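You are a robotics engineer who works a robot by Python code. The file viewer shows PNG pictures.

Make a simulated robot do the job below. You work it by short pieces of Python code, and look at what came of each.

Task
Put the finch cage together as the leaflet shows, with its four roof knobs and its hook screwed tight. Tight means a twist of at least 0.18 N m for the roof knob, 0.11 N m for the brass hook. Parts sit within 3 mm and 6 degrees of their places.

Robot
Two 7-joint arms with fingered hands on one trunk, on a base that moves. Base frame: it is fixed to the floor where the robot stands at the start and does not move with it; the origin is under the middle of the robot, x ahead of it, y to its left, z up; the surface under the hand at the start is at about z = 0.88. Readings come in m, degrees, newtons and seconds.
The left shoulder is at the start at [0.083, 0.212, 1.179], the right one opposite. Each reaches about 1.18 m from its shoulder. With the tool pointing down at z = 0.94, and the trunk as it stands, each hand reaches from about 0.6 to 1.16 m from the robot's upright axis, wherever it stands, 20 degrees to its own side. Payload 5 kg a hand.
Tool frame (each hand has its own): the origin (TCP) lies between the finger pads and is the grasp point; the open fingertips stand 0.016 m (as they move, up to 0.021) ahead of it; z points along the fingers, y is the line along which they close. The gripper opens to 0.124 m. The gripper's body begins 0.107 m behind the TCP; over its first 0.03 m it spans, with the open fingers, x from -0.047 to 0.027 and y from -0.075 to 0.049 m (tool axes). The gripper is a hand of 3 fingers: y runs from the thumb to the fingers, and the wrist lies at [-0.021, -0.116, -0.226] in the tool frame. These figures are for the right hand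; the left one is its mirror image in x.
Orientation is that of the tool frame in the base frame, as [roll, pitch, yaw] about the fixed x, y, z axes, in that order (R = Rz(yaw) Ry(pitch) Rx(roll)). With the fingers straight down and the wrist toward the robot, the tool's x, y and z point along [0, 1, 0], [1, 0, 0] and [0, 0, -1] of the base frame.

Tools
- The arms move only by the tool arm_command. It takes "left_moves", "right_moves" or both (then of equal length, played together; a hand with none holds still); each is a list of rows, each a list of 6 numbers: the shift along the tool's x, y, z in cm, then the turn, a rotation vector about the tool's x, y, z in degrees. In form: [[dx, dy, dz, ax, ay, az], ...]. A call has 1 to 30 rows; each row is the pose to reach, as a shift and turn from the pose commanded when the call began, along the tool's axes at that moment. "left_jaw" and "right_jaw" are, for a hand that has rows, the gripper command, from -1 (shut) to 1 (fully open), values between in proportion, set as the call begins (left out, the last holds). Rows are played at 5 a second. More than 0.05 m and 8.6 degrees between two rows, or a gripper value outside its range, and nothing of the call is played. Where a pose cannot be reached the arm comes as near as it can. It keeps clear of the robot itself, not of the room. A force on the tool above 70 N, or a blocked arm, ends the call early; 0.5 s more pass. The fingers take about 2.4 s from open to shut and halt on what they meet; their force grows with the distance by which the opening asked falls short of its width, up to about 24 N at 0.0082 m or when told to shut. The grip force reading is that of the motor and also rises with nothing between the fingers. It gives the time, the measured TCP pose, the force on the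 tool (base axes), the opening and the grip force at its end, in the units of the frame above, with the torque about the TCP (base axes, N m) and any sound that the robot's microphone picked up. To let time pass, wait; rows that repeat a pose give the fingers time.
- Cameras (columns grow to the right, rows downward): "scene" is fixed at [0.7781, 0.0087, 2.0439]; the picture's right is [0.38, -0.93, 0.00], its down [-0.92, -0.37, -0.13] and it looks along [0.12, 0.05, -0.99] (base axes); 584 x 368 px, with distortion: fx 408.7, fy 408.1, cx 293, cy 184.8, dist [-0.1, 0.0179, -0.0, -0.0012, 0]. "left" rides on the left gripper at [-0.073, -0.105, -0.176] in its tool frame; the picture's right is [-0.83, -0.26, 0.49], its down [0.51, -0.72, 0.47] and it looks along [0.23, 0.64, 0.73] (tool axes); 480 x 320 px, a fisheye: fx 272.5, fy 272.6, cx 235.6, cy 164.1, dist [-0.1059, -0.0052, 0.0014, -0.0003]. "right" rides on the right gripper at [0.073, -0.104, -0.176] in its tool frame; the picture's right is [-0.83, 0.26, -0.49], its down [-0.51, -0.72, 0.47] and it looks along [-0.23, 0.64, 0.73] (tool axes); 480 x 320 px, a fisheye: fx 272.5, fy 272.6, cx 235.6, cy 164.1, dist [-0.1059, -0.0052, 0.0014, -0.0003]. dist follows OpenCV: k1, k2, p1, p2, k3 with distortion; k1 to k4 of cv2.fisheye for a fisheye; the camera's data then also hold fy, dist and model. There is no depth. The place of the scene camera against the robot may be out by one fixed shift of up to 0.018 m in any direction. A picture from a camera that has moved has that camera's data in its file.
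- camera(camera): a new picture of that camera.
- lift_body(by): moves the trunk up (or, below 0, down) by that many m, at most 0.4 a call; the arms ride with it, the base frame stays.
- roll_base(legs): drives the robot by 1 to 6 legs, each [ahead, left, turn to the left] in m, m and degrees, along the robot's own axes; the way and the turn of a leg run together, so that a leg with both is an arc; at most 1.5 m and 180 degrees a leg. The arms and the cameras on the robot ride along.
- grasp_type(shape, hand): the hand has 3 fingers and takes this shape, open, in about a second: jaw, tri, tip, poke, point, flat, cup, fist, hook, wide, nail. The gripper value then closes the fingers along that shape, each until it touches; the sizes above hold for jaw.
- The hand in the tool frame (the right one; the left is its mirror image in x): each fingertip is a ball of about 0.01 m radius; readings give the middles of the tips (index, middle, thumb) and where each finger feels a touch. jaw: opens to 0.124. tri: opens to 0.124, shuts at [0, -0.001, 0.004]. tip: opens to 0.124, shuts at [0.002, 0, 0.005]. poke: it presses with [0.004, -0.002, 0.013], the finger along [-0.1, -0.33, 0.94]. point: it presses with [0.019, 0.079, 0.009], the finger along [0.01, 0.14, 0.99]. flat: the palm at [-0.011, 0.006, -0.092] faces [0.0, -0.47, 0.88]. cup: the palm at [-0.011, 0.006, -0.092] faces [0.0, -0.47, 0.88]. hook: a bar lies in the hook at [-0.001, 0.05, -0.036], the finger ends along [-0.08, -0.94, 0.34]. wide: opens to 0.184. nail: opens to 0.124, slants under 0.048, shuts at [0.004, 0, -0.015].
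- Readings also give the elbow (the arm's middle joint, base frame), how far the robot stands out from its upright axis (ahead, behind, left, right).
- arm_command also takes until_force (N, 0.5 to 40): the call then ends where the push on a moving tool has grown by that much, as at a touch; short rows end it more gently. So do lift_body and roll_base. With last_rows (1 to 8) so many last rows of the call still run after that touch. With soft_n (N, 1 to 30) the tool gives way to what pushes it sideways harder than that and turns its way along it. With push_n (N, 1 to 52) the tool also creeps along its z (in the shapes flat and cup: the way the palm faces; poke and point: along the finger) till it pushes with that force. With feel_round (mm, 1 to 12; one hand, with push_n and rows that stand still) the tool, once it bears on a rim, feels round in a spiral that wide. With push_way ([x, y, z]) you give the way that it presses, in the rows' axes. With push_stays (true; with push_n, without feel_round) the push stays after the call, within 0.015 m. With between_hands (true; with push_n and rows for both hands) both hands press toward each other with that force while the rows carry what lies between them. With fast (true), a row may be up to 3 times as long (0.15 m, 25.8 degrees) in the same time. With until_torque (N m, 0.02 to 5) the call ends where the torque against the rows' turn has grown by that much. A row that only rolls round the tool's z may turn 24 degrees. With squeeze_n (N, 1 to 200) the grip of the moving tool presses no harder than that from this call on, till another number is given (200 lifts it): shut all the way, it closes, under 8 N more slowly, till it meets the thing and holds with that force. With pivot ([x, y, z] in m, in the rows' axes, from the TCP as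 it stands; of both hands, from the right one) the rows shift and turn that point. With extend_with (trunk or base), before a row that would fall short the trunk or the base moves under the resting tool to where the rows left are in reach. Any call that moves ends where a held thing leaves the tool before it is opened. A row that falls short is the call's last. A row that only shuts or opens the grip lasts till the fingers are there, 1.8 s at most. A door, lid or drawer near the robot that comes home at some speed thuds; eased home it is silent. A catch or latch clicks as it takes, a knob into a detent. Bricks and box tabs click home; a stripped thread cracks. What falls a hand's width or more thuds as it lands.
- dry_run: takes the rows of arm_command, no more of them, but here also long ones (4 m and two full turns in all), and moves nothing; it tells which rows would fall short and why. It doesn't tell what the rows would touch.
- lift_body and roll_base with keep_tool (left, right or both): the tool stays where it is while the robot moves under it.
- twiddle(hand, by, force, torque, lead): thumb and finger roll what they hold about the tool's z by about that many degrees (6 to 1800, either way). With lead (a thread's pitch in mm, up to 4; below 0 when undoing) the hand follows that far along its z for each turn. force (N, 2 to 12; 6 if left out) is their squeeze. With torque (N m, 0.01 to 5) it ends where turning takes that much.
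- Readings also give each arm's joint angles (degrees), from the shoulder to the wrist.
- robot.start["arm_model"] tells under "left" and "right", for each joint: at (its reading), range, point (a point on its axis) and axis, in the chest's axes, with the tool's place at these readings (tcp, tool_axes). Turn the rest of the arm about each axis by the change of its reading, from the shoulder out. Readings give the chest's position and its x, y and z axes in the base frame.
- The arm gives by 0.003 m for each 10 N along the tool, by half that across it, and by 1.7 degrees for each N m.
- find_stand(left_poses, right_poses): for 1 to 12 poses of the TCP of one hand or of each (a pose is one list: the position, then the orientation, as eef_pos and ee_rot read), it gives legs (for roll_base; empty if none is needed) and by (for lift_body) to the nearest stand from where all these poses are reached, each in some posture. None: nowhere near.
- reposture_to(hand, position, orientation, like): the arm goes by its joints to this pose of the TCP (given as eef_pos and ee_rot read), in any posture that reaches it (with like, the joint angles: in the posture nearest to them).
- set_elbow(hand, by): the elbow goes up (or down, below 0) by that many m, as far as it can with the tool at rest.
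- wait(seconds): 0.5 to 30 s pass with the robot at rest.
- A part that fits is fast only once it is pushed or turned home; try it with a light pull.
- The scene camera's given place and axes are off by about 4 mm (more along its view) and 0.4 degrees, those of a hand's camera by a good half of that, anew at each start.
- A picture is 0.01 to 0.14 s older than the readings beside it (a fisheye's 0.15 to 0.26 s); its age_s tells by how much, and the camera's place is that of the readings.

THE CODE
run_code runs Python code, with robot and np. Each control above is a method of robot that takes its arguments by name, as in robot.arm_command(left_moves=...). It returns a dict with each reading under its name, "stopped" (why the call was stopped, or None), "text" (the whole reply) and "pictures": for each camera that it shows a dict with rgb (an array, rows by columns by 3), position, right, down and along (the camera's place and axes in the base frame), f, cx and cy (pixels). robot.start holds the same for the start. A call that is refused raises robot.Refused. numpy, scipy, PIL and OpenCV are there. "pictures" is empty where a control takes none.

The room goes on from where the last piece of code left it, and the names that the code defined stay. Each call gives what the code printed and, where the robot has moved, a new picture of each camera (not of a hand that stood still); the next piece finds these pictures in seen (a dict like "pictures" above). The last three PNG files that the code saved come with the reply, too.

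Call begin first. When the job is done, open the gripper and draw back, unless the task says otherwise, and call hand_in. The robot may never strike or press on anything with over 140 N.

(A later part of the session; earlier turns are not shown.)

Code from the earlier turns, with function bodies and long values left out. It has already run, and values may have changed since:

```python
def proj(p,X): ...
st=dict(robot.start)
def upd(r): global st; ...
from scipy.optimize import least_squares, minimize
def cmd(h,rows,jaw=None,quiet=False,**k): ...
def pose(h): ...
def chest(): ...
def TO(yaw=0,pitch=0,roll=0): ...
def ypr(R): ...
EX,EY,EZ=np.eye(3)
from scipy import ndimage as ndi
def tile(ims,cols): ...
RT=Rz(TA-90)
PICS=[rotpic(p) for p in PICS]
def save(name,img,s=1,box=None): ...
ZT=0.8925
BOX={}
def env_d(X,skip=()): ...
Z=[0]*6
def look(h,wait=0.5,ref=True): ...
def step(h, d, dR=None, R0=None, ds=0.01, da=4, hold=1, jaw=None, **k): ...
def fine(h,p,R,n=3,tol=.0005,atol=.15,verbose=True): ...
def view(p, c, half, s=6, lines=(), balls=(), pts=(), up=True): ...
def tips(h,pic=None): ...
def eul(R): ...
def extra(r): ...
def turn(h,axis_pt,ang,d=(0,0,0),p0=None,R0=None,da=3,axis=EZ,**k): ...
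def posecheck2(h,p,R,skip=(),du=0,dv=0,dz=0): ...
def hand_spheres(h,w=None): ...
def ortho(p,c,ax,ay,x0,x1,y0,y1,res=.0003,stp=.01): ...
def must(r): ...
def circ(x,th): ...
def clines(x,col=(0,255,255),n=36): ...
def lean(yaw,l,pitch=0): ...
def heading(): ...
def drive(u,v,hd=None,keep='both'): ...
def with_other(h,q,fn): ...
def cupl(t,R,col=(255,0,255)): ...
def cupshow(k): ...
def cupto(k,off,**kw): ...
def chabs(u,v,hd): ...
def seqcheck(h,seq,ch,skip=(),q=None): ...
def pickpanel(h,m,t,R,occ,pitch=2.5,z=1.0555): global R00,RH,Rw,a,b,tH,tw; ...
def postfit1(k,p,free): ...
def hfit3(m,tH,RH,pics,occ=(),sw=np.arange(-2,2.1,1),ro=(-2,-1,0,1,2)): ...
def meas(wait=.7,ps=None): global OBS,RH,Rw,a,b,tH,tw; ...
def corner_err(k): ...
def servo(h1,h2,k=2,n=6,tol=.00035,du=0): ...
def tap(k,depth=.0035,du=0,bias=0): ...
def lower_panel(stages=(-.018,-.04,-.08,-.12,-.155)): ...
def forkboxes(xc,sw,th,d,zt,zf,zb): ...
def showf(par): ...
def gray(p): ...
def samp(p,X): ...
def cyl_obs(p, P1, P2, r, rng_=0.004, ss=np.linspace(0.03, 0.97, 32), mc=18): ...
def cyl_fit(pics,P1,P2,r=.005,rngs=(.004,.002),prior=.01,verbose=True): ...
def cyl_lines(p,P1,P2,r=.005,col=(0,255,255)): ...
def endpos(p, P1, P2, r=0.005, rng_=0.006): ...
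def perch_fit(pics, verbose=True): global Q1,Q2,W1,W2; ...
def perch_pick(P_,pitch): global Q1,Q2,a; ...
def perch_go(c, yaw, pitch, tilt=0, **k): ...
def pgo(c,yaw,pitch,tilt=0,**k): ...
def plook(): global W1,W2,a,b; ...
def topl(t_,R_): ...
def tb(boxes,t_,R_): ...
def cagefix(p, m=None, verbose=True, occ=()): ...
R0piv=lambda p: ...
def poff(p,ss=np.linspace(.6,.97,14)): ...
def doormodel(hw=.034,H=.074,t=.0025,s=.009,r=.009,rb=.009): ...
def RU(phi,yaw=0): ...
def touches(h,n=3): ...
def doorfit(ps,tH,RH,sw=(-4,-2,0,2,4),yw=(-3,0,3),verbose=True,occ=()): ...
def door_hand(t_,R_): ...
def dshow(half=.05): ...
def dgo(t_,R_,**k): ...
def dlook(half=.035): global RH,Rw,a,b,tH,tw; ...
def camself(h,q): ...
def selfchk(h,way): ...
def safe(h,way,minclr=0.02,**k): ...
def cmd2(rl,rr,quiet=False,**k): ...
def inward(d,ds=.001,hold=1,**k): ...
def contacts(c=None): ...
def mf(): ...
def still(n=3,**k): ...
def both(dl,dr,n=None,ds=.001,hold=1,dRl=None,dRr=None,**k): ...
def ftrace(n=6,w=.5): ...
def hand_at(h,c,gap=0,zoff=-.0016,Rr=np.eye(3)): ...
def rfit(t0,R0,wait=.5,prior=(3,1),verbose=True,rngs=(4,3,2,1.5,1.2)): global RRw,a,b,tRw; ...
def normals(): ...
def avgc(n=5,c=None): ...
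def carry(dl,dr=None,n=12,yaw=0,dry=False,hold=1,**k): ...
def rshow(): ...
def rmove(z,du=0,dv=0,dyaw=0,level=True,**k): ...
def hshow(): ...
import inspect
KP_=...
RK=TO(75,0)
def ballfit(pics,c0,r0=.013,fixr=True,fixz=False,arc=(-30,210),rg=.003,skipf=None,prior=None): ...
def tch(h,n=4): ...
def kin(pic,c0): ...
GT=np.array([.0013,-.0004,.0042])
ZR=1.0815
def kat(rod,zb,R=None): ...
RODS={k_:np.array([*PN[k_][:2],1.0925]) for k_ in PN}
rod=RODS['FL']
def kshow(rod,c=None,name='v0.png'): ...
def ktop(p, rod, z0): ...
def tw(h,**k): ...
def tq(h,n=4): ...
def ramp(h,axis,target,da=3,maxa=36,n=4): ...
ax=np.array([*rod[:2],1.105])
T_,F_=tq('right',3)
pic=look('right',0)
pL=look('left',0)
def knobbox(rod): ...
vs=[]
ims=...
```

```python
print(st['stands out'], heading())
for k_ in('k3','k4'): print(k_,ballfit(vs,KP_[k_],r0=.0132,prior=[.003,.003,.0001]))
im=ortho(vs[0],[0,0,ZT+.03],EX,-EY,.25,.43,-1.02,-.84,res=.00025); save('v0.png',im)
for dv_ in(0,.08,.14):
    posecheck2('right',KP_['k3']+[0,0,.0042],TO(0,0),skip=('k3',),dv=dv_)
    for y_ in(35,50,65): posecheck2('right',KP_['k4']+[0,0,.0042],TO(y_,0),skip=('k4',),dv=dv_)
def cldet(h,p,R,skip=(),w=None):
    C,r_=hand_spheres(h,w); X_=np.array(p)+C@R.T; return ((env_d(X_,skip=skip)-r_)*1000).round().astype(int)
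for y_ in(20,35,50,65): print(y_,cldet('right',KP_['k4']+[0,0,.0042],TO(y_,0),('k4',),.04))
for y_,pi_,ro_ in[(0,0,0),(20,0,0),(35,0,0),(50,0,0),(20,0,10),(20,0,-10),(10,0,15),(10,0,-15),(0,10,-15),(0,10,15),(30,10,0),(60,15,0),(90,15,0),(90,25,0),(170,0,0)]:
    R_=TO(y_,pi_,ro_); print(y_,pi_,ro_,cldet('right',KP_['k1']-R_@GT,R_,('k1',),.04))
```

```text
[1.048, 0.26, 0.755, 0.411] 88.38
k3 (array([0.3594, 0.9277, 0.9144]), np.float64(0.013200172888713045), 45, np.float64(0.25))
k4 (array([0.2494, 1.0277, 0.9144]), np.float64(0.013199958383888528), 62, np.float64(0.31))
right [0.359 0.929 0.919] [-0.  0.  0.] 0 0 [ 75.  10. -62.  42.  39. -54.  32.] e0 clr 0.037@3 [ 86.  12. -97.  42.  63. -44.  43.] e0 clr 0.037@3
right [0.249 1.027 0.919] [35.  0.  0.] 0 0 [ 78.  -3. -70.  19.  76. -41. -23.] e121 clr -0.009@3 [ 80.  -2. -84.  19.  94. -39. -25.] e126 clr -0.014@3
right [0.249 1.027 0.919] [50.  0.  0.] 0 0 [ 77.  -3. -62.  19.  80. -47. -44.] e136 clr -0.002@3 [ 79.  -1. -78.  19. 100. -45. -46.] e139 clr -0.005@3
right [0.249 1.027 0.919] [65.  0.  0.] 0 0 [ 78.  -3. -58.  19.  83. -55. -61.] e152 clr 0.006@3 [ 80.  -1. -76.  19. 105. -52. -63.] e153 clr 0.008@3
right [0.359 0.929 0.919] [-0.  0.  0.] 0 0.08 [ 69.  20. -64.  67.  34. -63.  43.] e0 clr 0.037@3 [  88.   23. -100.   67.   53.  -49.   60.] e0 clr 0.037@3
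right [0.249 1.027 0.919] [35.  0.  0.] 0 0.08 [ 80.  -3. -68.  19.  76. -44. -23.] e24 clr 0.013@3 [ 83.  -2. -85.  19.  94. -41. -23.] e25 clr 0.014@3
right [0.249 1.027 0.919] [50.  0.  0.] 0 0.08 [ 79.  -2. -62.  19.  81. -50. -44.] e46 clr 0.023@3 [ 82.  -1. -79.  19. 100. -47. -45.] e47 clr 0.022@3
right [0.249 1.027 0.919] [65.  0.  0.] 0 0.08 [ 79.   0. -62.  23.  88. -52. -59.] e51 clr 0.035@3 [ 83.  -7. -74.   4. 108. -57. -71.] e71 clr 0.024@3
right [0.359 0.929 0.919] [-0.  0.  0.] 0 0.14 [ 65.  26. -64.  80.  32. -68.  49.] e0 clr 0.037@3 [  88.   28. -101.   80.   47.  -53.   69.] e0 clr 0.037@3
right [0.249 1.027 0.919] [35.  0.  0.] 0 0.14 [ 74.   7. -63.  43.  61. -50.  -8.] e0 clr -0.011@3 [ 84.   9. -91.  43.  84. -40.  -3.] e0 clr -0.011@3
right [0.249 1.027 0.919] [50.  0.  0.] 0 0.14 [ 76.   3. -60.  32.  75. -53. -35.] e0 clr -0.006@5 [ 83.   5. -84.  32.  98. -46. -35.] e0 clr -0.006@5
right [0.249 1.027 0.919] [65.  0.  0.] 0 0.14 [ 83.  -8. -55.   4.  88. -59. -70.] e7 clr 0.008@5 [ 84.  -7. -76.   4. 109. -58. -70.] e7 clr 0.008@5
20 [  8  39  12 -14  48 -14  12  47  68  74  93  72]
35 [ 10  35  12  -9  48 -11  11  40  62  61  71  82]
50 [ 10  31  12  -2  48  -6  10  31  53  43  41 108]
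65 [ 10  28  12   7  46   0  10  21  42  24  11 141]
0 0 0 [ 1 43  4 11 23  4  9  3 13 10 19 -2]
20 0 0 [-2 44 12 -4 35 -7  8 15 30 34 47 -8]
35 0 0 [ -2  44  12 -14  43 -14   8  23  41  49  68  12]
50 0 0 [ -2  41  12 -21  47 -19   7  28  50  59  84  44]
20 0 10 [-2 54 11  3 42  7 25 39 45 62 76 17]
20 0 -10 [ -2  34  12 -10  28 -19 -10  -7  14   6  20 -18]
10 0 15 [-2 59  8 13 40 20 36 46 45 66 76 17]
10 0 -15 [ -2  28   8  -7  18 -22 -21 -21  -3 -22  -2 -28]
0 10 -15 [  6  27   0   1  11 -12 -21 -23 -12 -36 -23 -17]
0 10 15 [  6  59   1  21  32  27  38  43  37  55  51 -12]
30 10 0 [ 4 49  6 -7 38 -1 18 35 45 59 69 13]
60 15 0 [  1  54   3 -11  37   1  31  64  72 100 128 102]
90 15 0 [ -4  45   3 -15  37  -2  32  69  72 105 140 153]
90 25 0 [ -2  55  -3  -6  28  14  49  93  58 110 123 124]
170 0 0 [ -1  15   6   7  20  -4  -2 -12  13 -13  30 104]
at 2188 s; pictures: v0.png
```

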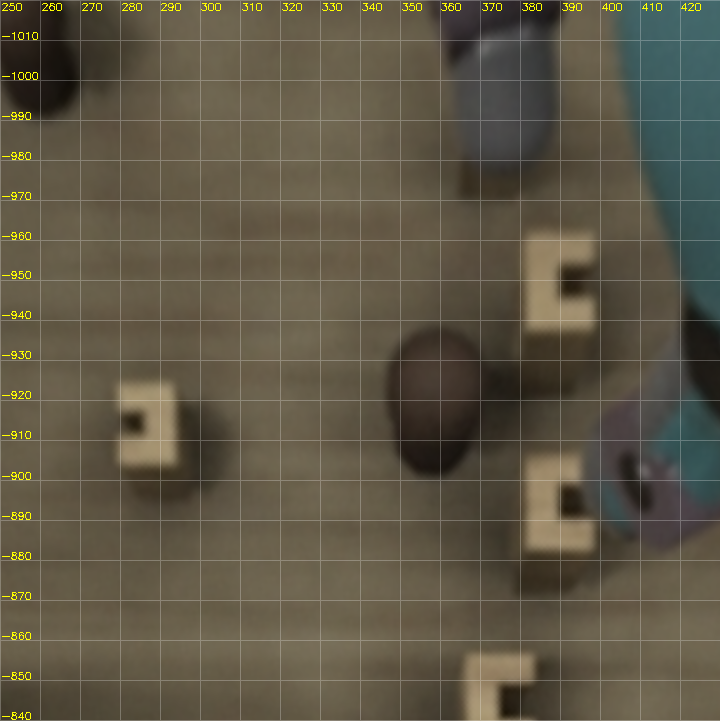

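```python
def pickknob(k,R,h='right',gt=None,lift=True,jaw=-.35):
    global pic
    gt=GT if gt is None else gt
    pic=look(h,.6); c,_,n_,m_=ballfit([pic],KP_[k],r0=.0132,prior=[.003,.003,.0001]); print('hover',c,n_,m_,pic['nlm']); assert np.linalg.norm(c-KP_[k])<.004 and n_>15
    r=step(h,c-R@gt+[0,0,.001]-pic['p'],R@pic['R'].T,pic['R'],ds=.006,until_force=4,jaw=jaw); must(r)
    for it in range(4):
        pic=look(h,.6); c2,_,n_,m_=ballfit([pic],c,r0=.0132,prior=[.003,.003,.0001]); e=pic['R'].T@(c2-pic['p'])-gt; print('err',(e*1000).round(1),n_,m_); c=c2
        if abs(e[0])<.0004 and abs(e[1])<.0008 and abs(e[2])<.001: break
        if it<3: step(h,pic['R']@e*.85,R@pic['R'].T,pic['R'],quiet=True)
    KP_[k]=c
    cmd(h,[Z]*3,jaw=-.5,quiet=True); cmd(h,[Z]*3,jaw=-1,squeeze_n=5)
    if lift:
        step(h,[0,0,.004],ds=.002,quiet=True)
        for i in range(2):
            tch(h,3); pic=look(h,.5+3*i); print(kin(pic,gt))
    save('v0.png',view(pic,pic['p']+pic['R']@gt,.04,7,balls=[(pic['p']+pic['R']@gt,.013)]))
KP_['k3']=np.array([.3594,.9277,.9144]); KP_['k4']=np.array([.2494,1.0277,.9144])
R3=TO(0,0)
must(safe('right',[(KP_['k3']+[0,0,.07],R3),(KP_['k3']+[0,0,.045],R3)],minclr=.012,jaw=-.3))
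pickknob('k3',R3)
```

```text
t=2189.8 stop=None r p=[0.3583 0.9258 0.9575] ypr=[-0.02  0.1   0.1 ] F=[ 0.3  0.4 -0.4] T=[-0.01 -0.01  0.04] w=0.0405 g=0.0 
   clr plan (np.float64(0.022), 0) now (np.float64(0.021), 0) q [84.2, 13.8, -84.5, 46.4, 54.8, -51.1, 40.8]
hover [0.3593 0.9273 0.9144] 21 0.21 0
t=2192.5 stop=None r p=[0.3605 0.9273 0.9203] ypr=[-0.02  0.2   0.1 ] F=[-0.6 -0.3 -0.9] T=[ 0.   -0.02 -0.03] w=0.0394 g=0.1 
err [ 0.5 -0.4  1. ] 15 0.21
err [-1.   0.8  0.6] 16 0.18
err [-2.4  3.1 -0.6] 19 0.45
err [ 1.7 -2.2  0.3] 17 0.16
t=2199.1 stop=None r p=[0.3622 0.9298 0.9186] ypr=[ 0.08  0.2  -0.1 ] F=[0.1 0.2 0.4] T=[ 0.02 -0.02  0.  ] w=0.022 g=4.4 left_mean force: [0.06, -0.03, -0.04] | right_mean force: [-0.04, 0.18, -0.11] | right_touch: [[0.0017, 0.0136, 0.005], -, [0.0019, -0.013, 0.0036]]
t 2200.9 touch [[2.3, 13.2, 5.1], [2.0, -13.4, 4.0]] tips [[2.0, 20.2, 5.0], [0.2, -21.2, 4.5]] w 0.022 g 5.3
(array([ 4.1, -0.4,  4.2]), 14, np.float64(0.27))
t 2202.3 touch [[1.7, 13.3, 4.7], [1.8, -12.9, 3.9]] tips [[2.0, 20.2, 5.0], [0.2, -21.2, 4.5]] w 0.022 g 5.3
(array([ 3.9, -0.1,  4.2]), 14, np.float64(0.24))
at 2206 s; pictures: scene, right, v0.png
```

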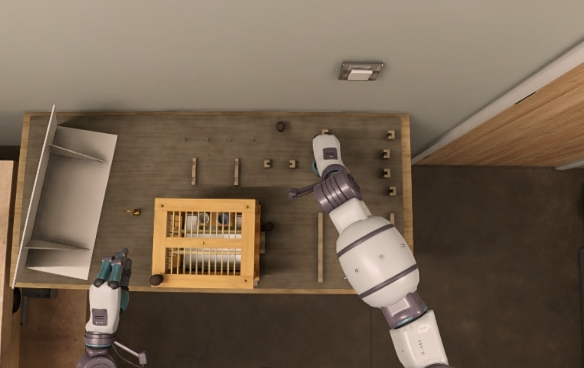

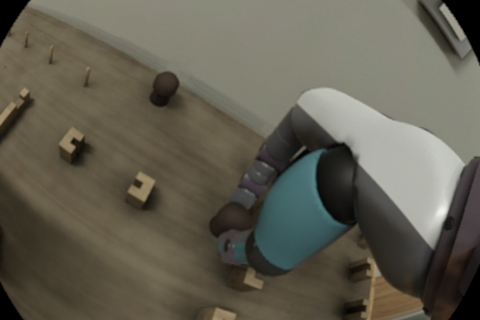

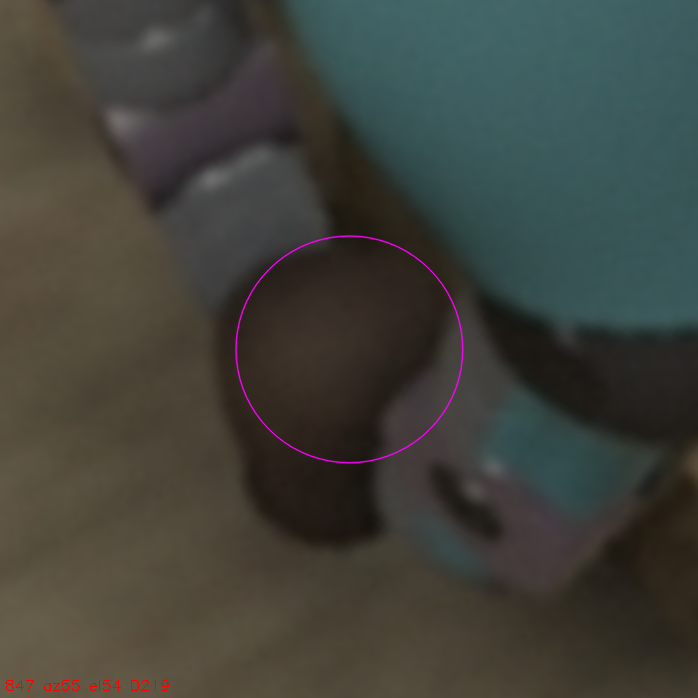

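```python
r=step('right',[0,0,-.0055],ds=.001,until_force=1.5)
cmd('right',[Z]*4,jaw=-.35)
def center(k,R,h='right',gt=None,n=6,gain=.5,tol=(.0005,.001,.0012)):
    global pic
    gt=GT if gt is None else gt; c=KP_[k]
    for it in range(n):
        pic=look(h,.8); c2,_,n_,m_=ballfit([pic],c,r0=.0132,prior=[.003,.003,.0001]); e=pic['R'].T@(c2-pic['p'])-gt; print('err',(e*1000).round(1),n_,m_,c2.round(4)); c=c2
        if (np.abs(e)<tol).all(): KP_[k]=c; return True
        if it<n-1: step(h,pic['R']@e*gain,None,pic['R'],quiet=True,ds=max(np.linalg.norm(e)*gain/3,1e-4),hold=2)
    KP_[k]=c; return False
print(center('k3',R3))
save('v0.png',view(pic,pic['p']+pic['R']@GT,.04,7,balls=[(KP_['k3'],.013)]))
```

```text
t=2207.4 stop=None r p=[0.3631 0.9295 0.9174] ypr=[ 0.08  0.2  -0.1 ] F=[0.1 0.7 1. ] T=[0.02 0.02 0.01] w=0.0234 g=5.1 right_touch: [[0.0034, 0.013, 0.005], -, [0.0033, -0.0131, 0.0028]]
t=2209.4 stop=None r p=[0.3631 0.9327 0.9163] ypr=[ 0.08  0.2  -0.1 ] F=[0.2 0.2 0. ] T=[-0.    0.02  0.  ] w=0.0393 g=0.0 left_mean force: [0.06, 0.06, -0.01] | right_mean force: [0.0, -0.13, 0.37]
err [ 2.2  0.9 -2.2] 20 0.14 [0.3595 0.9325 0.9144]
err [ 1.   1.3 -0.7] 18 0.21 [0.3592 0.933  0.9144]
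err [ 0.2  1.2 -0.6] 21 0.31 [0.3596 0.9335 0.9145]
err [0.2 1.2 0.3] 15 0.27 [0.3593 0.9324 0.9145]
err [ 1.2 -2.   0.4] 14 0.2 [0.358  0.9311 0.9145]
err [-0.4  1.7  0. ] 17 0.33 [0.3602 0.934  0.9145]
False
at 2220 s; pictures: scene, right, v0.png
```

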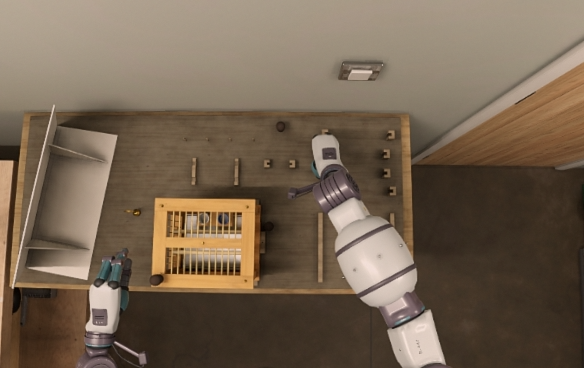

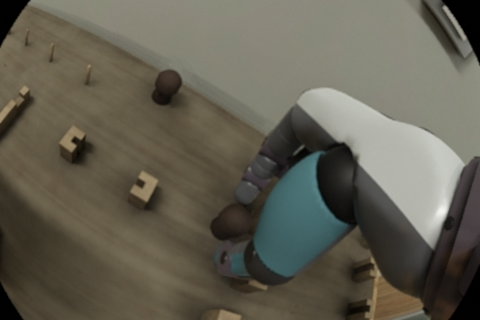

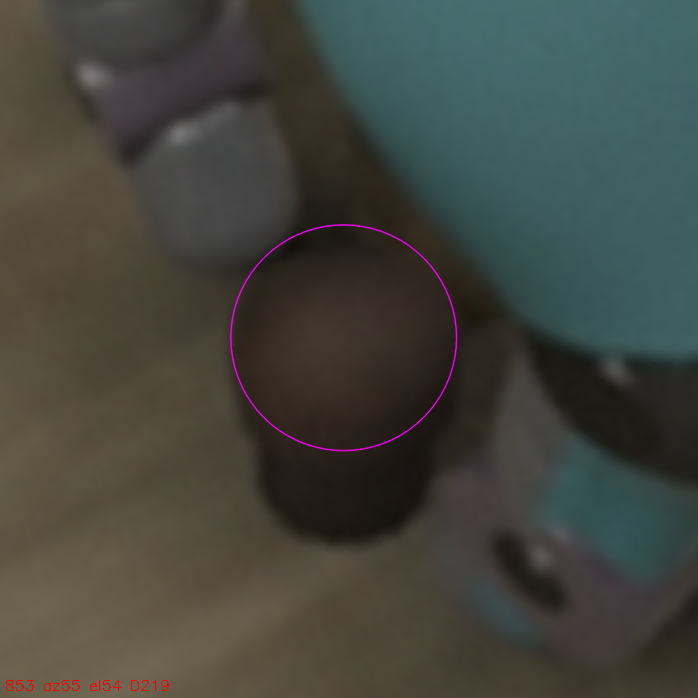

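```python
must(step('right',[0,0,.045],ds=.012))
posecheck2('left',*pose('left'),dv=.08)
KPROF=np.array([(0,11),(1.5,11),(3,10.9),(8,9.3),(13.5,7.6),(15,8),(19,13),(22,13),(25,13),(28,12.9),(30,11.5),(32.3,9.3),(34.3,5.5),(36,1.2)])/1000
def rev_outline(p,foot,prof,ax=EZ,n=64):
    # outline (pixels) of a body of revolution, with outward normals and the 3D points that make it
    zs=np.linspace(prof[0,0],prof[-1,0],73); rs=np.interp(zs,prof[:,0],prof[:,1]); e1=np.cross(ax,EX); e1/=np.linalg.norm(e1); e2=np.cross(ax,e1)
    th=np.linspace(0,2*np.pi,120,endpoint=False); X=foot+zs[:,None,None]*ax+rs[:,None,None]*(np.cos(th)[:,None]*e1+np.sin(th)[:,None]*e2); X=X.reshape(-1,3)
    uv=proj(p,X); c=proj(p,foot+ax*zs.mean()); d=uv-c; an=np.arctan2(d[:,1],d[:,0]); rr=np.linalg.norm(d,axis=1); b_=((an+np.pi)/(2*np.pi)*n).astype(int)%n
    idx=np.array([np.flatnonzero(b_==i)[rr[b_==i].argmax()] for i in range(n) if (b_==i).any()]); U=uv[idx]; t=np.roll(U,-1,0)-np.roll(U,1,0); t/=np.linalg.norm(t,axis=1)[:,None]+1e-9
    N=t[:,::-1]*[1,-1]; N*=np.sign(((U-c)*N).sum(1))[:,None]; return U,N,X[idx]
def kfit(pics,foot,sig=(3,3,.1),prof=None,ax=EZ,R=None,rngs=(4,3,2,1.5),occ=None,thr=2.5):
    prof=KPROF if prof is None else prof; R=np.eye(3) if R is None else R; foot=np.array(foot,float); d=np.zeros(3)
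    for rg in rngs:
        M_=[]
        for p in pics:
            U,N,X=rev_outline(p,foot+R@d/1000,prof,ax); s=np.linspace(-rg,rg,int(rg*10)+1); g=U[:,None]+s[None,:,None]*N[:,None]
            I=ndi.map_coordinates(p['rgb'].astype(float).mean(2),[g[...,1],g[...,0]],order=3,mode='nearest'); G=I[:,6:]-I[:,:-6]; j=G.argmax(1); gm=G.max(1); ok=(j>0)&(j<G.shape[1]-1)&(gm>thr)
            if occ is not None and p['cam'] in occ:
                for Xo,ro in occ[p['cam']]:
                    w=X-p['position']; w/=np.linalg.norm(w,axis=1)[:,None]; ok&=np.linalg.norm(np.cross(Xo-p['position'],w),axis=1)>ro
            M_.append((X[ok]-R@d/1000,(U+s[j+3][:,None]*N)[ok],N[ok],np.clip(gm[ok]/12,.3,1)))
        S=least_squares(lambda d:np.concatenate([d/np.array(sig)]+[((proj(p,X+R@d/1000)-U)*N).sum(1)*w/.25 for p,(X,U,N,w) in zip(pics,M_) if len(X)]),d,loss='cauchy',f_scale=1.5); d=S.x
    return foot+R@d/1000,[len(m[0]) for m in M_],round(np.median(np.abs(S.fun[3:]))*.25,2)
def klines(p,foot,prof=None,ax=EZ,col=(0,255,255)):
    U,N,X=rev_outline(p,foot,KPROF if prof is None else prof,ax); return [(X[i],X[i]*.6+X[i-1]*.4,col) for i in range(len(X))]
for i in (848,850,851,852,853):
    p=PICS[i]; print(i,kfit([p],[.3594,.9315,ZT],occ={'right':[(t[0],.012) for t in tips('right',p)]}))
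f_,n_,m_=kfit([PICS[837],PICS[838]],[*RODS['FL'][:2],ZR],sig=(3,3,3)); print(f_,n_,m_)
f3=kfit([PICS[853]],[.3594,.9315,ZT],occ={'right':[(t[0],.012) for t in tips('right',PICS[853])]})[0]
save('v0.png',tile([view(PICS[853],f3+[0,0,.018],.03,9,klines(PICS[853],f3)),view(PICS[837],f_+[0,0,.018],.03,9,klines(PICS[837],f_)),view(PICS[838],f_+[0,0,.018],.03,7,klines(PICS[838],f_))],3))
```

```text
t=2221.2 stop=None r p=[0.3608 0.9337 0.9634] ypr=[-0.02 -0.3   0.4 ] F=[ 0.1 -0.5  0.6] T=[ 0.03  0.02 -0.02] w=0.0393 g=0.1 
left [-0.114  0.66   1.059] [-3. 50.  0.] 0 0.08 [ 48.  85. -75. 126. -46. -49. 122.] e0 clr 0.051@5 [  98.   84. -128.  126.  -46.  -52.  126.] e0 clr 0.051@5
848 (array([0.3581, 0.9304, 0.8925]), [42], np.float64(0.14))
850 (array([0.3575, 0.9304, 0.8925]), [39], np.float64(0.1))
851 (array([0.3572, 0.9293, 0.8925]), [39], np.float64(0.13))
852 (array([0.3575, 0.9302, 0.8925]), [37], np.float64(0.1))
853 (array([0.3583, 0.9308, 0.8925]), [40], np.float64(0.11))
[-0.0218  0.618   1.0816] [62, 55] 0.14
at 2221 s; pictures: scene, right, v0.png
```

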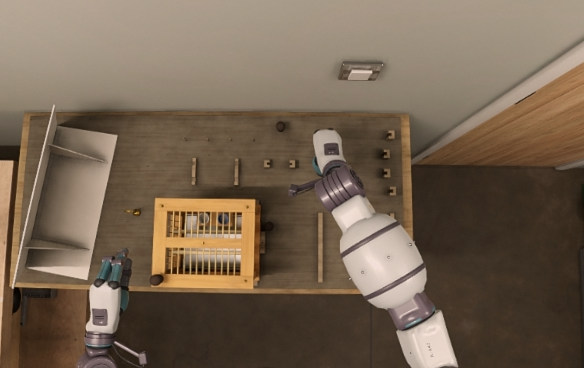

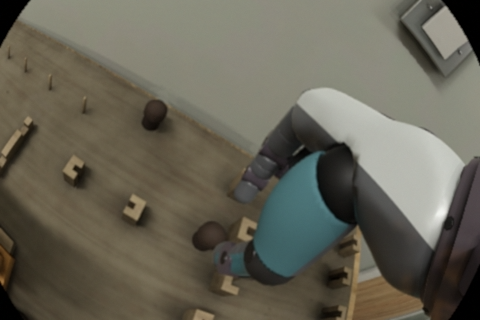

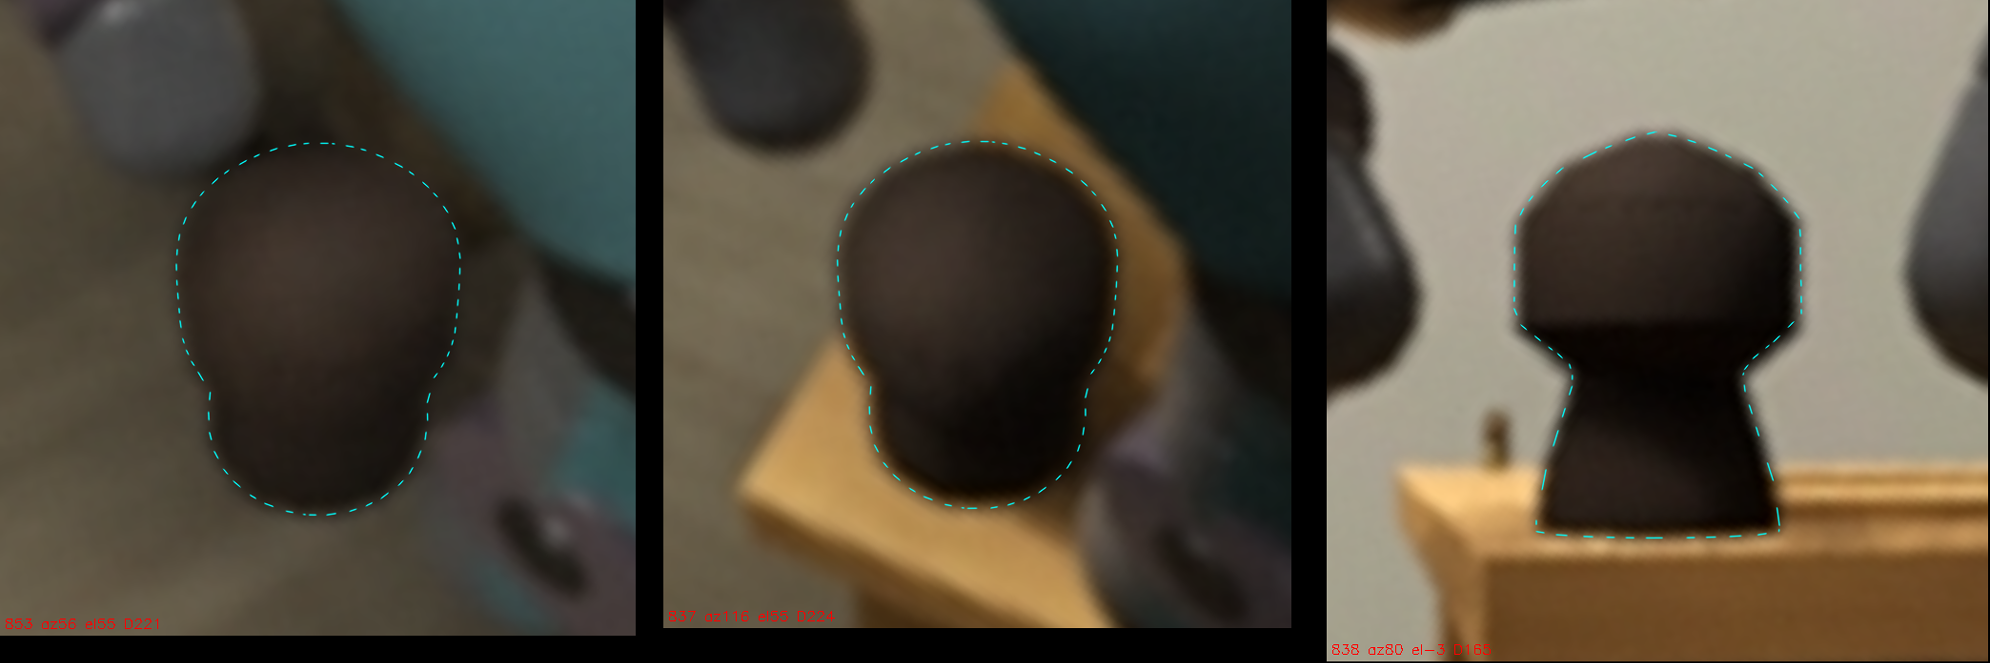

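```python
def focc(h,p,r=.0115):
    T_=np.array(st[h+'_fingertips']); o=[]
    for t,s_ in((T_[0],1),(T_[2],-1)):
        for j in range(4): o.append((p['p']+p['R']@(t+np.array([0,s_*.004*j,-.008*j])),r))
    return {h:o[4:]}   # only the thumb stands in front of the knob
def focc0(p): return {'right':[(p['p']+p['R']@np.array([0,-.021-.004*j,.004-.008*j]),.0125) for j in range(4)]}
for i,j in((815,816),(817,818),(819,820)):
    p=PICS[i]; f_,n_,m_=kfit([p,PICS[j]],p['p']+p['R']@[.001,-.001,.028],sig=(3,3,3),occ=focc0(p)); print((p['R'].T@(f_-p['p'])*1000).round(1),n_,m_,f_,end=' | ')
    f_,n_,m_=kfit([p],p['p']+p['R']@[.001,-.001,.028],sig=(3,3,.1),occ=focc0(p)); print((p['R'].T@(f_-p['p'])*1000).round(1),n_,m_)
p=PICS[811]; f_,n_,m_=kfit([p],[.3022,.7335,ZT]); print((p['R'].T@(f_-p['p'])*1000).round(1),n_,m_)
drive(.268,.03)
print(pose('right')[0],pose('left')[0])
```

```text
[ 0.7 -0.9 28. ] [30, 43] 0.18 [-0.0221  0.6186  1.1028] | [ 0.7 -1.1 28. ] [29] 0.24
[ 0.4 -0.6 28.4] [28, 45] 0.29 [-0.022   0.6177  1.0954] | [ 0.5 -0.5 28. ] [27] 0.17
[ 0.6 -1.  27.6] [34, 42] 0.26 [-0.0216  0.6174  1.0847] | [ 0.4 -0.7 28.1] [34] 0.13
[ 0.   1.2 29.1] [51] 0.12
drive None [0.2677 0.031  1.375 ] 88.3 [72.8, 85.2, -100.6, 125.4, -46.3, -50.0, 123.9] [83.0, 23.8, -85.4, 68.4, 48.4, -57.5, 53.4] (np.float64(0.052), 5) (np.float64(0.055), 3)
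[0.3611 0.9337 0.9631] [-0.114   0.6609  1.0589]
at 2224 s; pictures: scene
```

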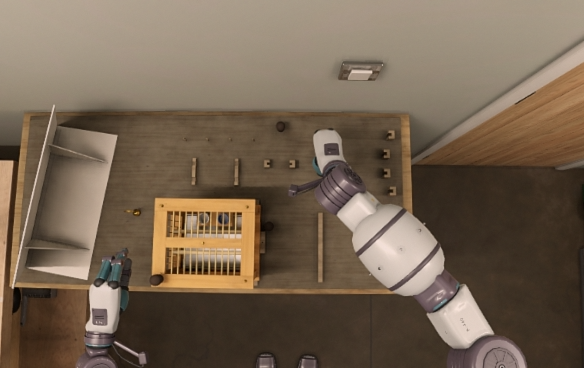

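```python
src=inspect.getsource(kfit).replace("d=np.zeros(3)\n","d=np.zeros(3); fm=(np.array(sig)>.15)*1.\n",1).replace("((proj(p,X+R@d/1000)-U)*N)","((proj(p,X+R@(d*fm)/1000)-U)*N)").replace("d=S.x\n","d=S.x*fm\n")
exec(src); KFITSRC=src
ZK=.8918; FT_=np.array([.0011,-.0006,.0265])
p=PICS[811]; f_,n_,m_=kfit([p],[.3022,.7335,ZK]); print((p['R'].T@(f_-p['p'])*1000).round(1),n_,m_)
KF={k_:np.array([*KP_[k_][:2],ZK]) for k_ in KP_}; KF['k3']=np.array([.3578,.9303,ZK])
def thumbocc(h,p): 
    t=np.array(st[h+'_fingertips'][2]); return {h:[(p['p']+p['R']@(t+np.array([0,-.004*j,-.008*j])),.0125) for j in range(4)]}
def center(k,R,h='right',ft=None,n=5,gain=.6,tol=(.0006,.001,.0012)):
    global pic
    ft=FT_ if ft is None else ft; c=KF[k]
    for it in range(n):
        pic=look(h,.7); c,n_,m_=kfit([pic],c,occ=thumbocc(h,pic)); e=pic['R'].T@(c-pic['p'])-ft; print('err',(e*1000).round(1),n_,m_,c.round(4))
        if (np.abs(e)<tol).all(): KF[k]=c; return True
        if it<n-1: step(h,pic['R']@e*gain,None,pic['R'],quiet=True,ds=max(np.linalg.norm(e)*gain/3,1e-4),hold=2)
    KF[k]=c; return False
def kin(p,ft=None,h='right',ax=EZ):
    ft=FT_ if ft is None else ft
    f_,n_,m_=kfit([p],p['p']+p['R']@ft,occ=thumbocc(h,p),ax=ax); return (p['R'].T@(f_-p['p'])*1000).round(1),n_,m_
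def descend(k,R,h='right',ft=None,jaw=-.35):
    global pic
    ft=FT_ if ft is None else ft
    pic=look(h,.6); c,n_,m_=kfit([pic],KF[k],occ=thumbocc(h,pic)); print('hover',c,n_,m_,pic['nlm']); assert np.linalg.norm(c-KF[k])<.004 and n_[0]>20; KF[k]=c
    must(step(h,c-R@ft+[0,0,.0005]-pic['p'],R@pic['R'].T,pic['R'],ds=.006,until_force=4,jaw=jaw))
def gripk(h='right',ft=None):
    global pic
    ft=FT_ if ft is None else ft
    cmd(h,[Z]*3,jaw=-.5,quiet=True); cmd(h,[Z]*3,jaw=-1,squeeze_n=5)
    step(h,[0,0,.004],ds=.002,quiet=True)
    for i in range(2):
        tch(h,2); pic=look(h,.5+2.5*i); o=kin(pic,ft,h); print(o)
    f_=pic['p']+pic['R']@o[0]/1000; save('v0.png',view(pic,f_+[0,0,.018],.04,7,klines(pic,f_))); return o[0]/1000
descend('k3',R3)
if center('k3',R3): FH=gripk()
```

```text
[ 1.2 -0.3 26.4] [50] 0.26
hover [0.3573 0.9315 0.8918] [48] 0.11 0
t=2226.6 stop=None r p=[0.3586 0.9292 0.9188] ypr=[-0.12  0.   -0.1 ] F=[-0.5  0.4  0.9] T=[-0.03 -0.01 -0.03] w=0.0393 g=0.0 
err [0.  0.4 0.2] [39] 0.12 [0.3579 0.9295 0.8918]
t=2230.2 stop=None r p=[0.3589 0.9292 0.9188] ypr=[-0.12 -0.   -0.2 ] F=[-0.3  0.3 -0.5] T=[-0.01  0.01  0.  ] w=0.0198 g=4.7 left_mean force: [0.41, 0.2, -0.14] | right_mean force: [-0.18, 0.16, 0.07] | right_touch: [[0.0015, 0.0125, 0.0048], -, [0.0003, -0.0116, 0.0039]]
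t 2231.6 touch [[1.8, 13.2, 5.1], [0.4, -11.5, 3.6]] tips [[2.4, 20.8, 4.2], [1.0, -21.4, 4.0]] w 0.0198 g 5.0
(array([ 1.3, -1.2, 26.5]), [31], np.float64(0.13))
t 2232.7 touch [[2.6, 13.0, 4.9], [0.2, -11.9, 3.6]] tips [[2.4, 20.8, 4.2], [0.2, -21.3, 2.7]] w 0.0217 g 5.9
(array([ 1.8, -1.1, 26.5]), [33], np.float64(0.12))
at 2236 s; pictures: scene, right, v0.png
```

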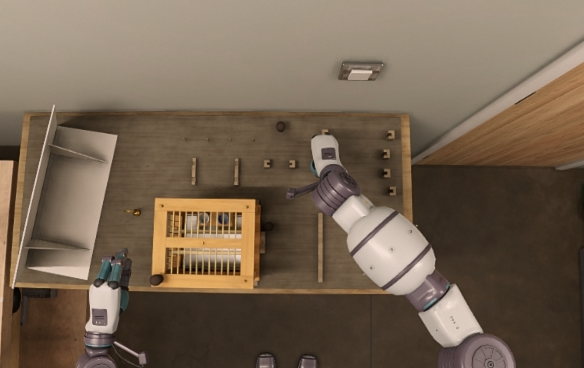

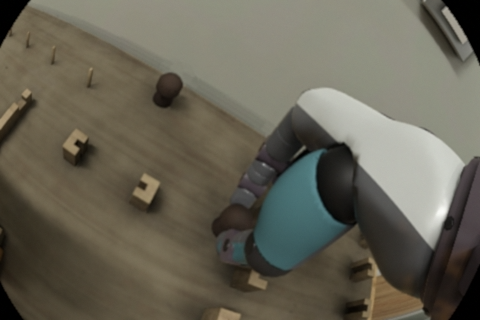

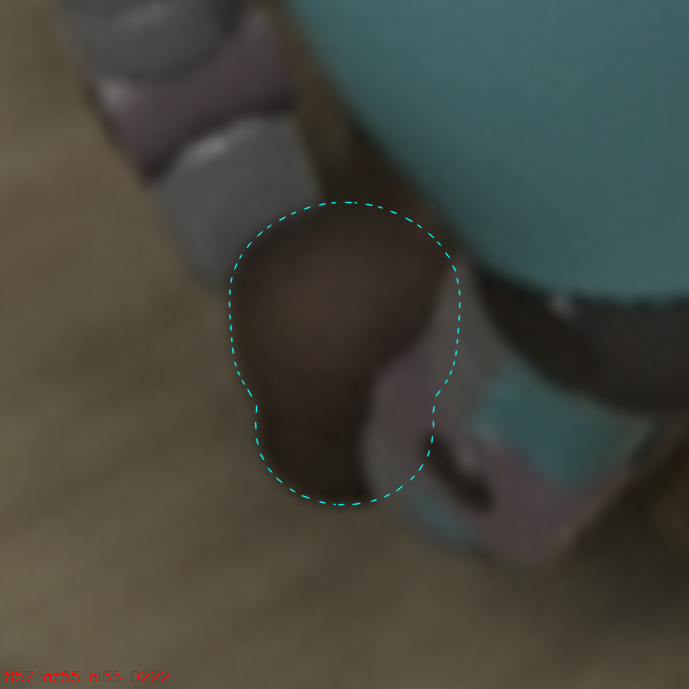

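```python
BOX.pop('k3',None); rod=RODS['BR']; RK=TO(60,0)
def hover(rod,R,FH,zb=1.1005,h='right'):
    must(step(h,np.array([*rod[:2],zb])-R@FH-pose(h)[0],R@pose(h)[1].T,ds=.01,quiet=True))
def klook(rod,FH,show=True,h='right',wait=.6,ax=EZ):
    global pic,pL
    o='left' if h=='right' else 'right'
    pic=look(h,wait); pL=look(o,0); f0=pic['p']+pic['R']@FH
    f_,n_,m_=kfit([pic,pL],f0,sig=(3,3,3),occ=thumbocc(h,pic),ax=ax); f1=kfit([pic],f0,occ=thumbocc(h,pic),ax=ax)[0]
    print('foot-rod',((f_-rod)*1000).round(1),n_,m_,'own cam',((f1-rod)*1000).round(1),'in hand',(pic['R'].T@(f_-pic['p'])*1000).round(1),'lm',pic['nlm'],pL['nlm'],'F',mf()[h=='right'])
    if show: save('v0.png',tile([view(p,rod+[0,0,.012],.036,8*np.linalg.norm(p['position']-rod)/.17,klines(p,f_,ax=ax),pts=[rod,f_,[*rod[:2],ZR]]) for p in(pL,pic)],2))
    return f_
p0=pose('right')[0]
must(step('right',[0,0,.05],ds=.015,quiet=True))
must(safe('right',[([.33,.88,1.16],TO(30,0)),(np.array([*rod[:2],1.135])-RK@FH,RK)],minclr=.015))
hover(rod,RK,FH); tch('right',2); f_=klook(rod,FH)
```

```text
t=2240.3 stop=None r p=[0.1774 0.7884 1.1621] ypr=[60.28 -0.1   0.1 ] F=[-0.2  0.9  0.7] T=[-0.02  0.01  0.02] w=0.0218 g=4.6 right_touch: [[0.0035, 0.0131, 0.0053], -, [0.001, -0.0119, 0.0036]]
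   clr plan (np.float64(0.056), 0) now (np.float64(0.057), 0) q [91.8, 22.1, -77.3, 83.8, 83.6, -62.3, -1.9]
t 2242.2 touch [[1.6, 13.2, 4.9], [-0.2, -13.2, 4.2]] tips [[2.0, 20.1, 4.5], [0.8, -21.7, 4.4]] w 0.0211 g 5.3
foot-rod [-0.1  1.8  6.9] [34, 61] 0.12 own cam [0.5 0.8 8.5] in hand [ 0.8 -0.9 28.1] lm 2 1 F [-0.49  0.15  0.21]
at 2243 s; pictures: scene, right, v0.png
```

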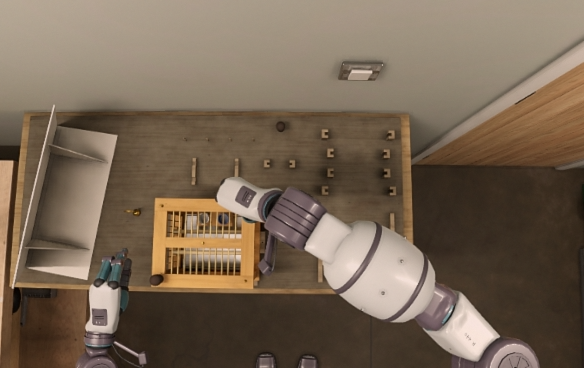

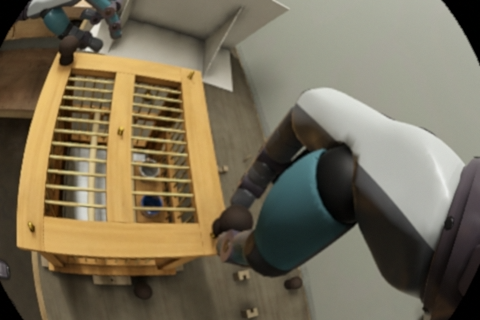

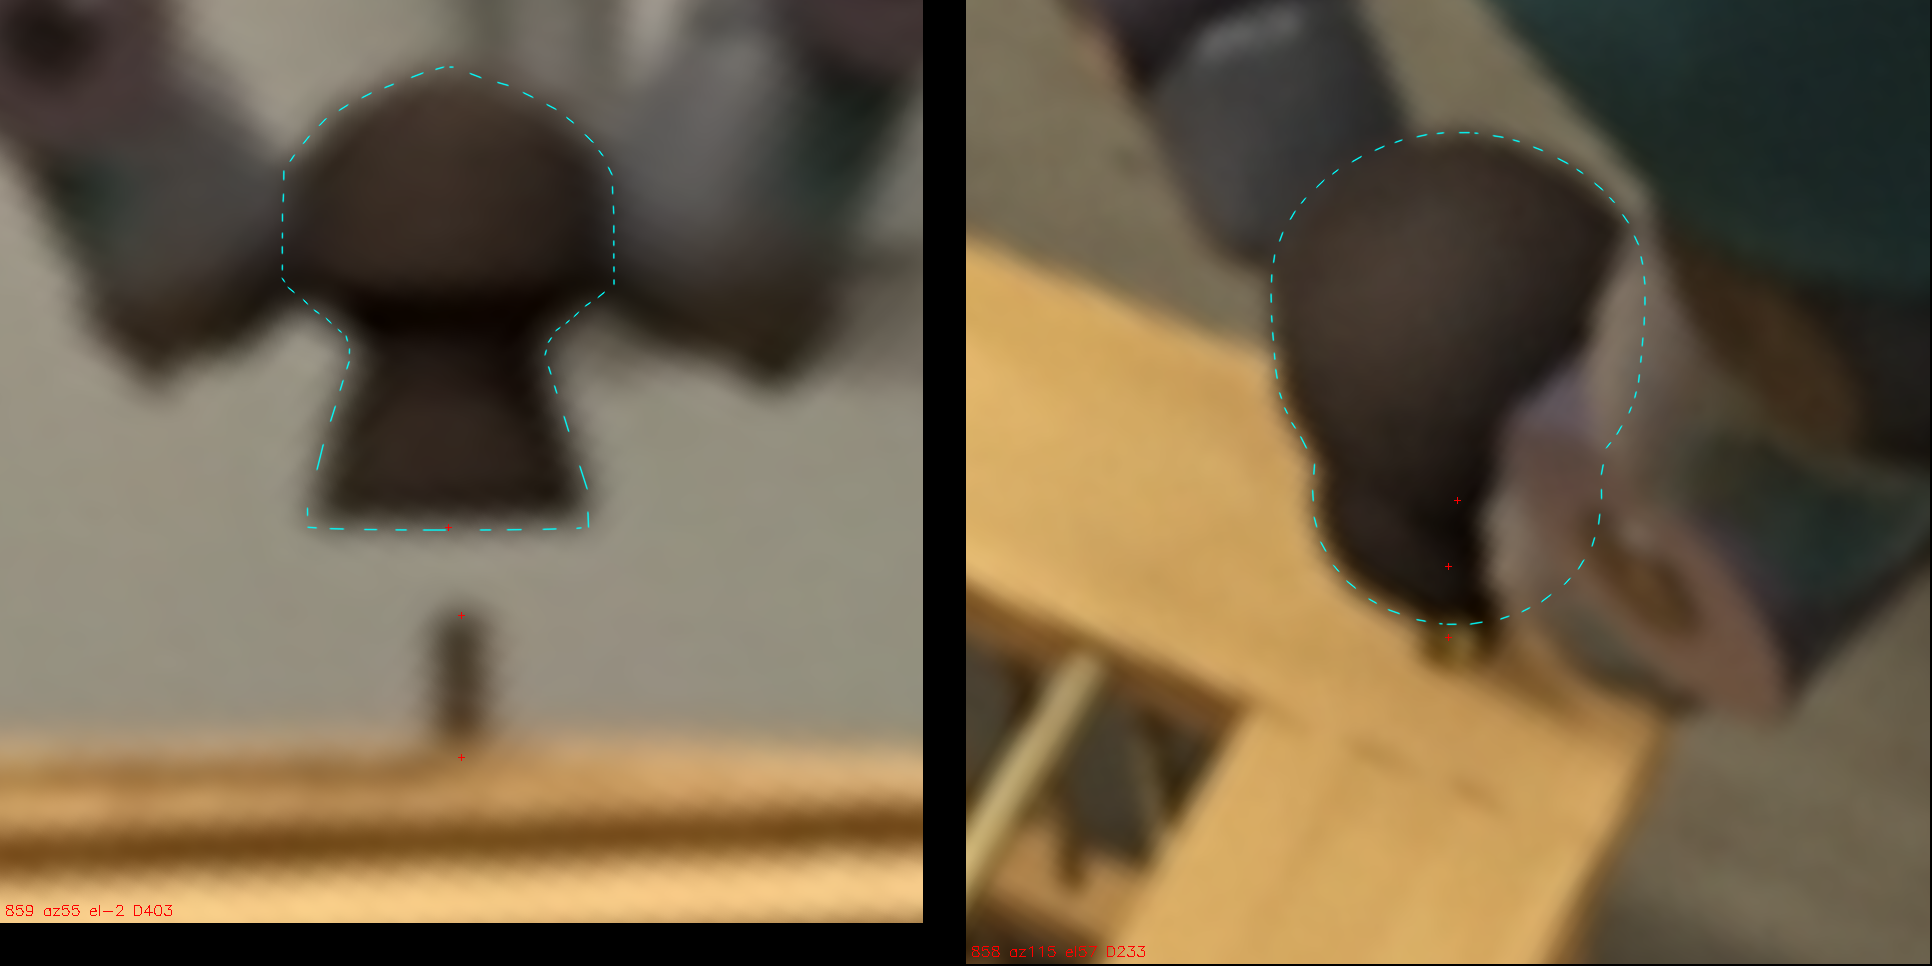

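```python
FH=np.array([.001,-.001,.028])
step('right',[.0003,-.0012,-.0045],ds=.0015,quiet=True); f_=klook(rod,FH,show=False)
e=rod+[0,.0005,0]-f_; 
if np.linalg.norm(e[:2])<.0013:
    r=step('right',[e[0]*.5,e[1]*.5,-.012],ds=.0008,until_force=2.0); f_=klook(rod,FH)
else: f_=klook(rod,FH)
```

```text
foot-rod [0.7 0.2 1.8] [34, 61] 0.15 own cam [0.6 0.7 0.9] in hand [ 1.1 -1.4 27.1] lm 2 1 F [0.08 0.2  0.02]
t=2247.9 stop=TOUCH row 14  r p=[0.1793 0.7881 1.1133] ypr=[59.68  0.2  -0.2 ] F=[ 0.1 -1.7 -1.2] T=[-0.02  0.02 -0.02] w=0.021 g=4.5 right_touch: [[0.0018, 0.0117, 0.0047], -, [0.0001, -0.0132, 0.0042]]
foot-rod [ 0.2 -0.  -7.7] [34, 54] 0.19 own cam [ 0.4 -0.1 -7.9] in hand [ 1.1 -1.2 27.8] lm 2 1 F [-0.39 -0.58 -1.17]
at 2248 s; pictures: scene, right, v0.png
```

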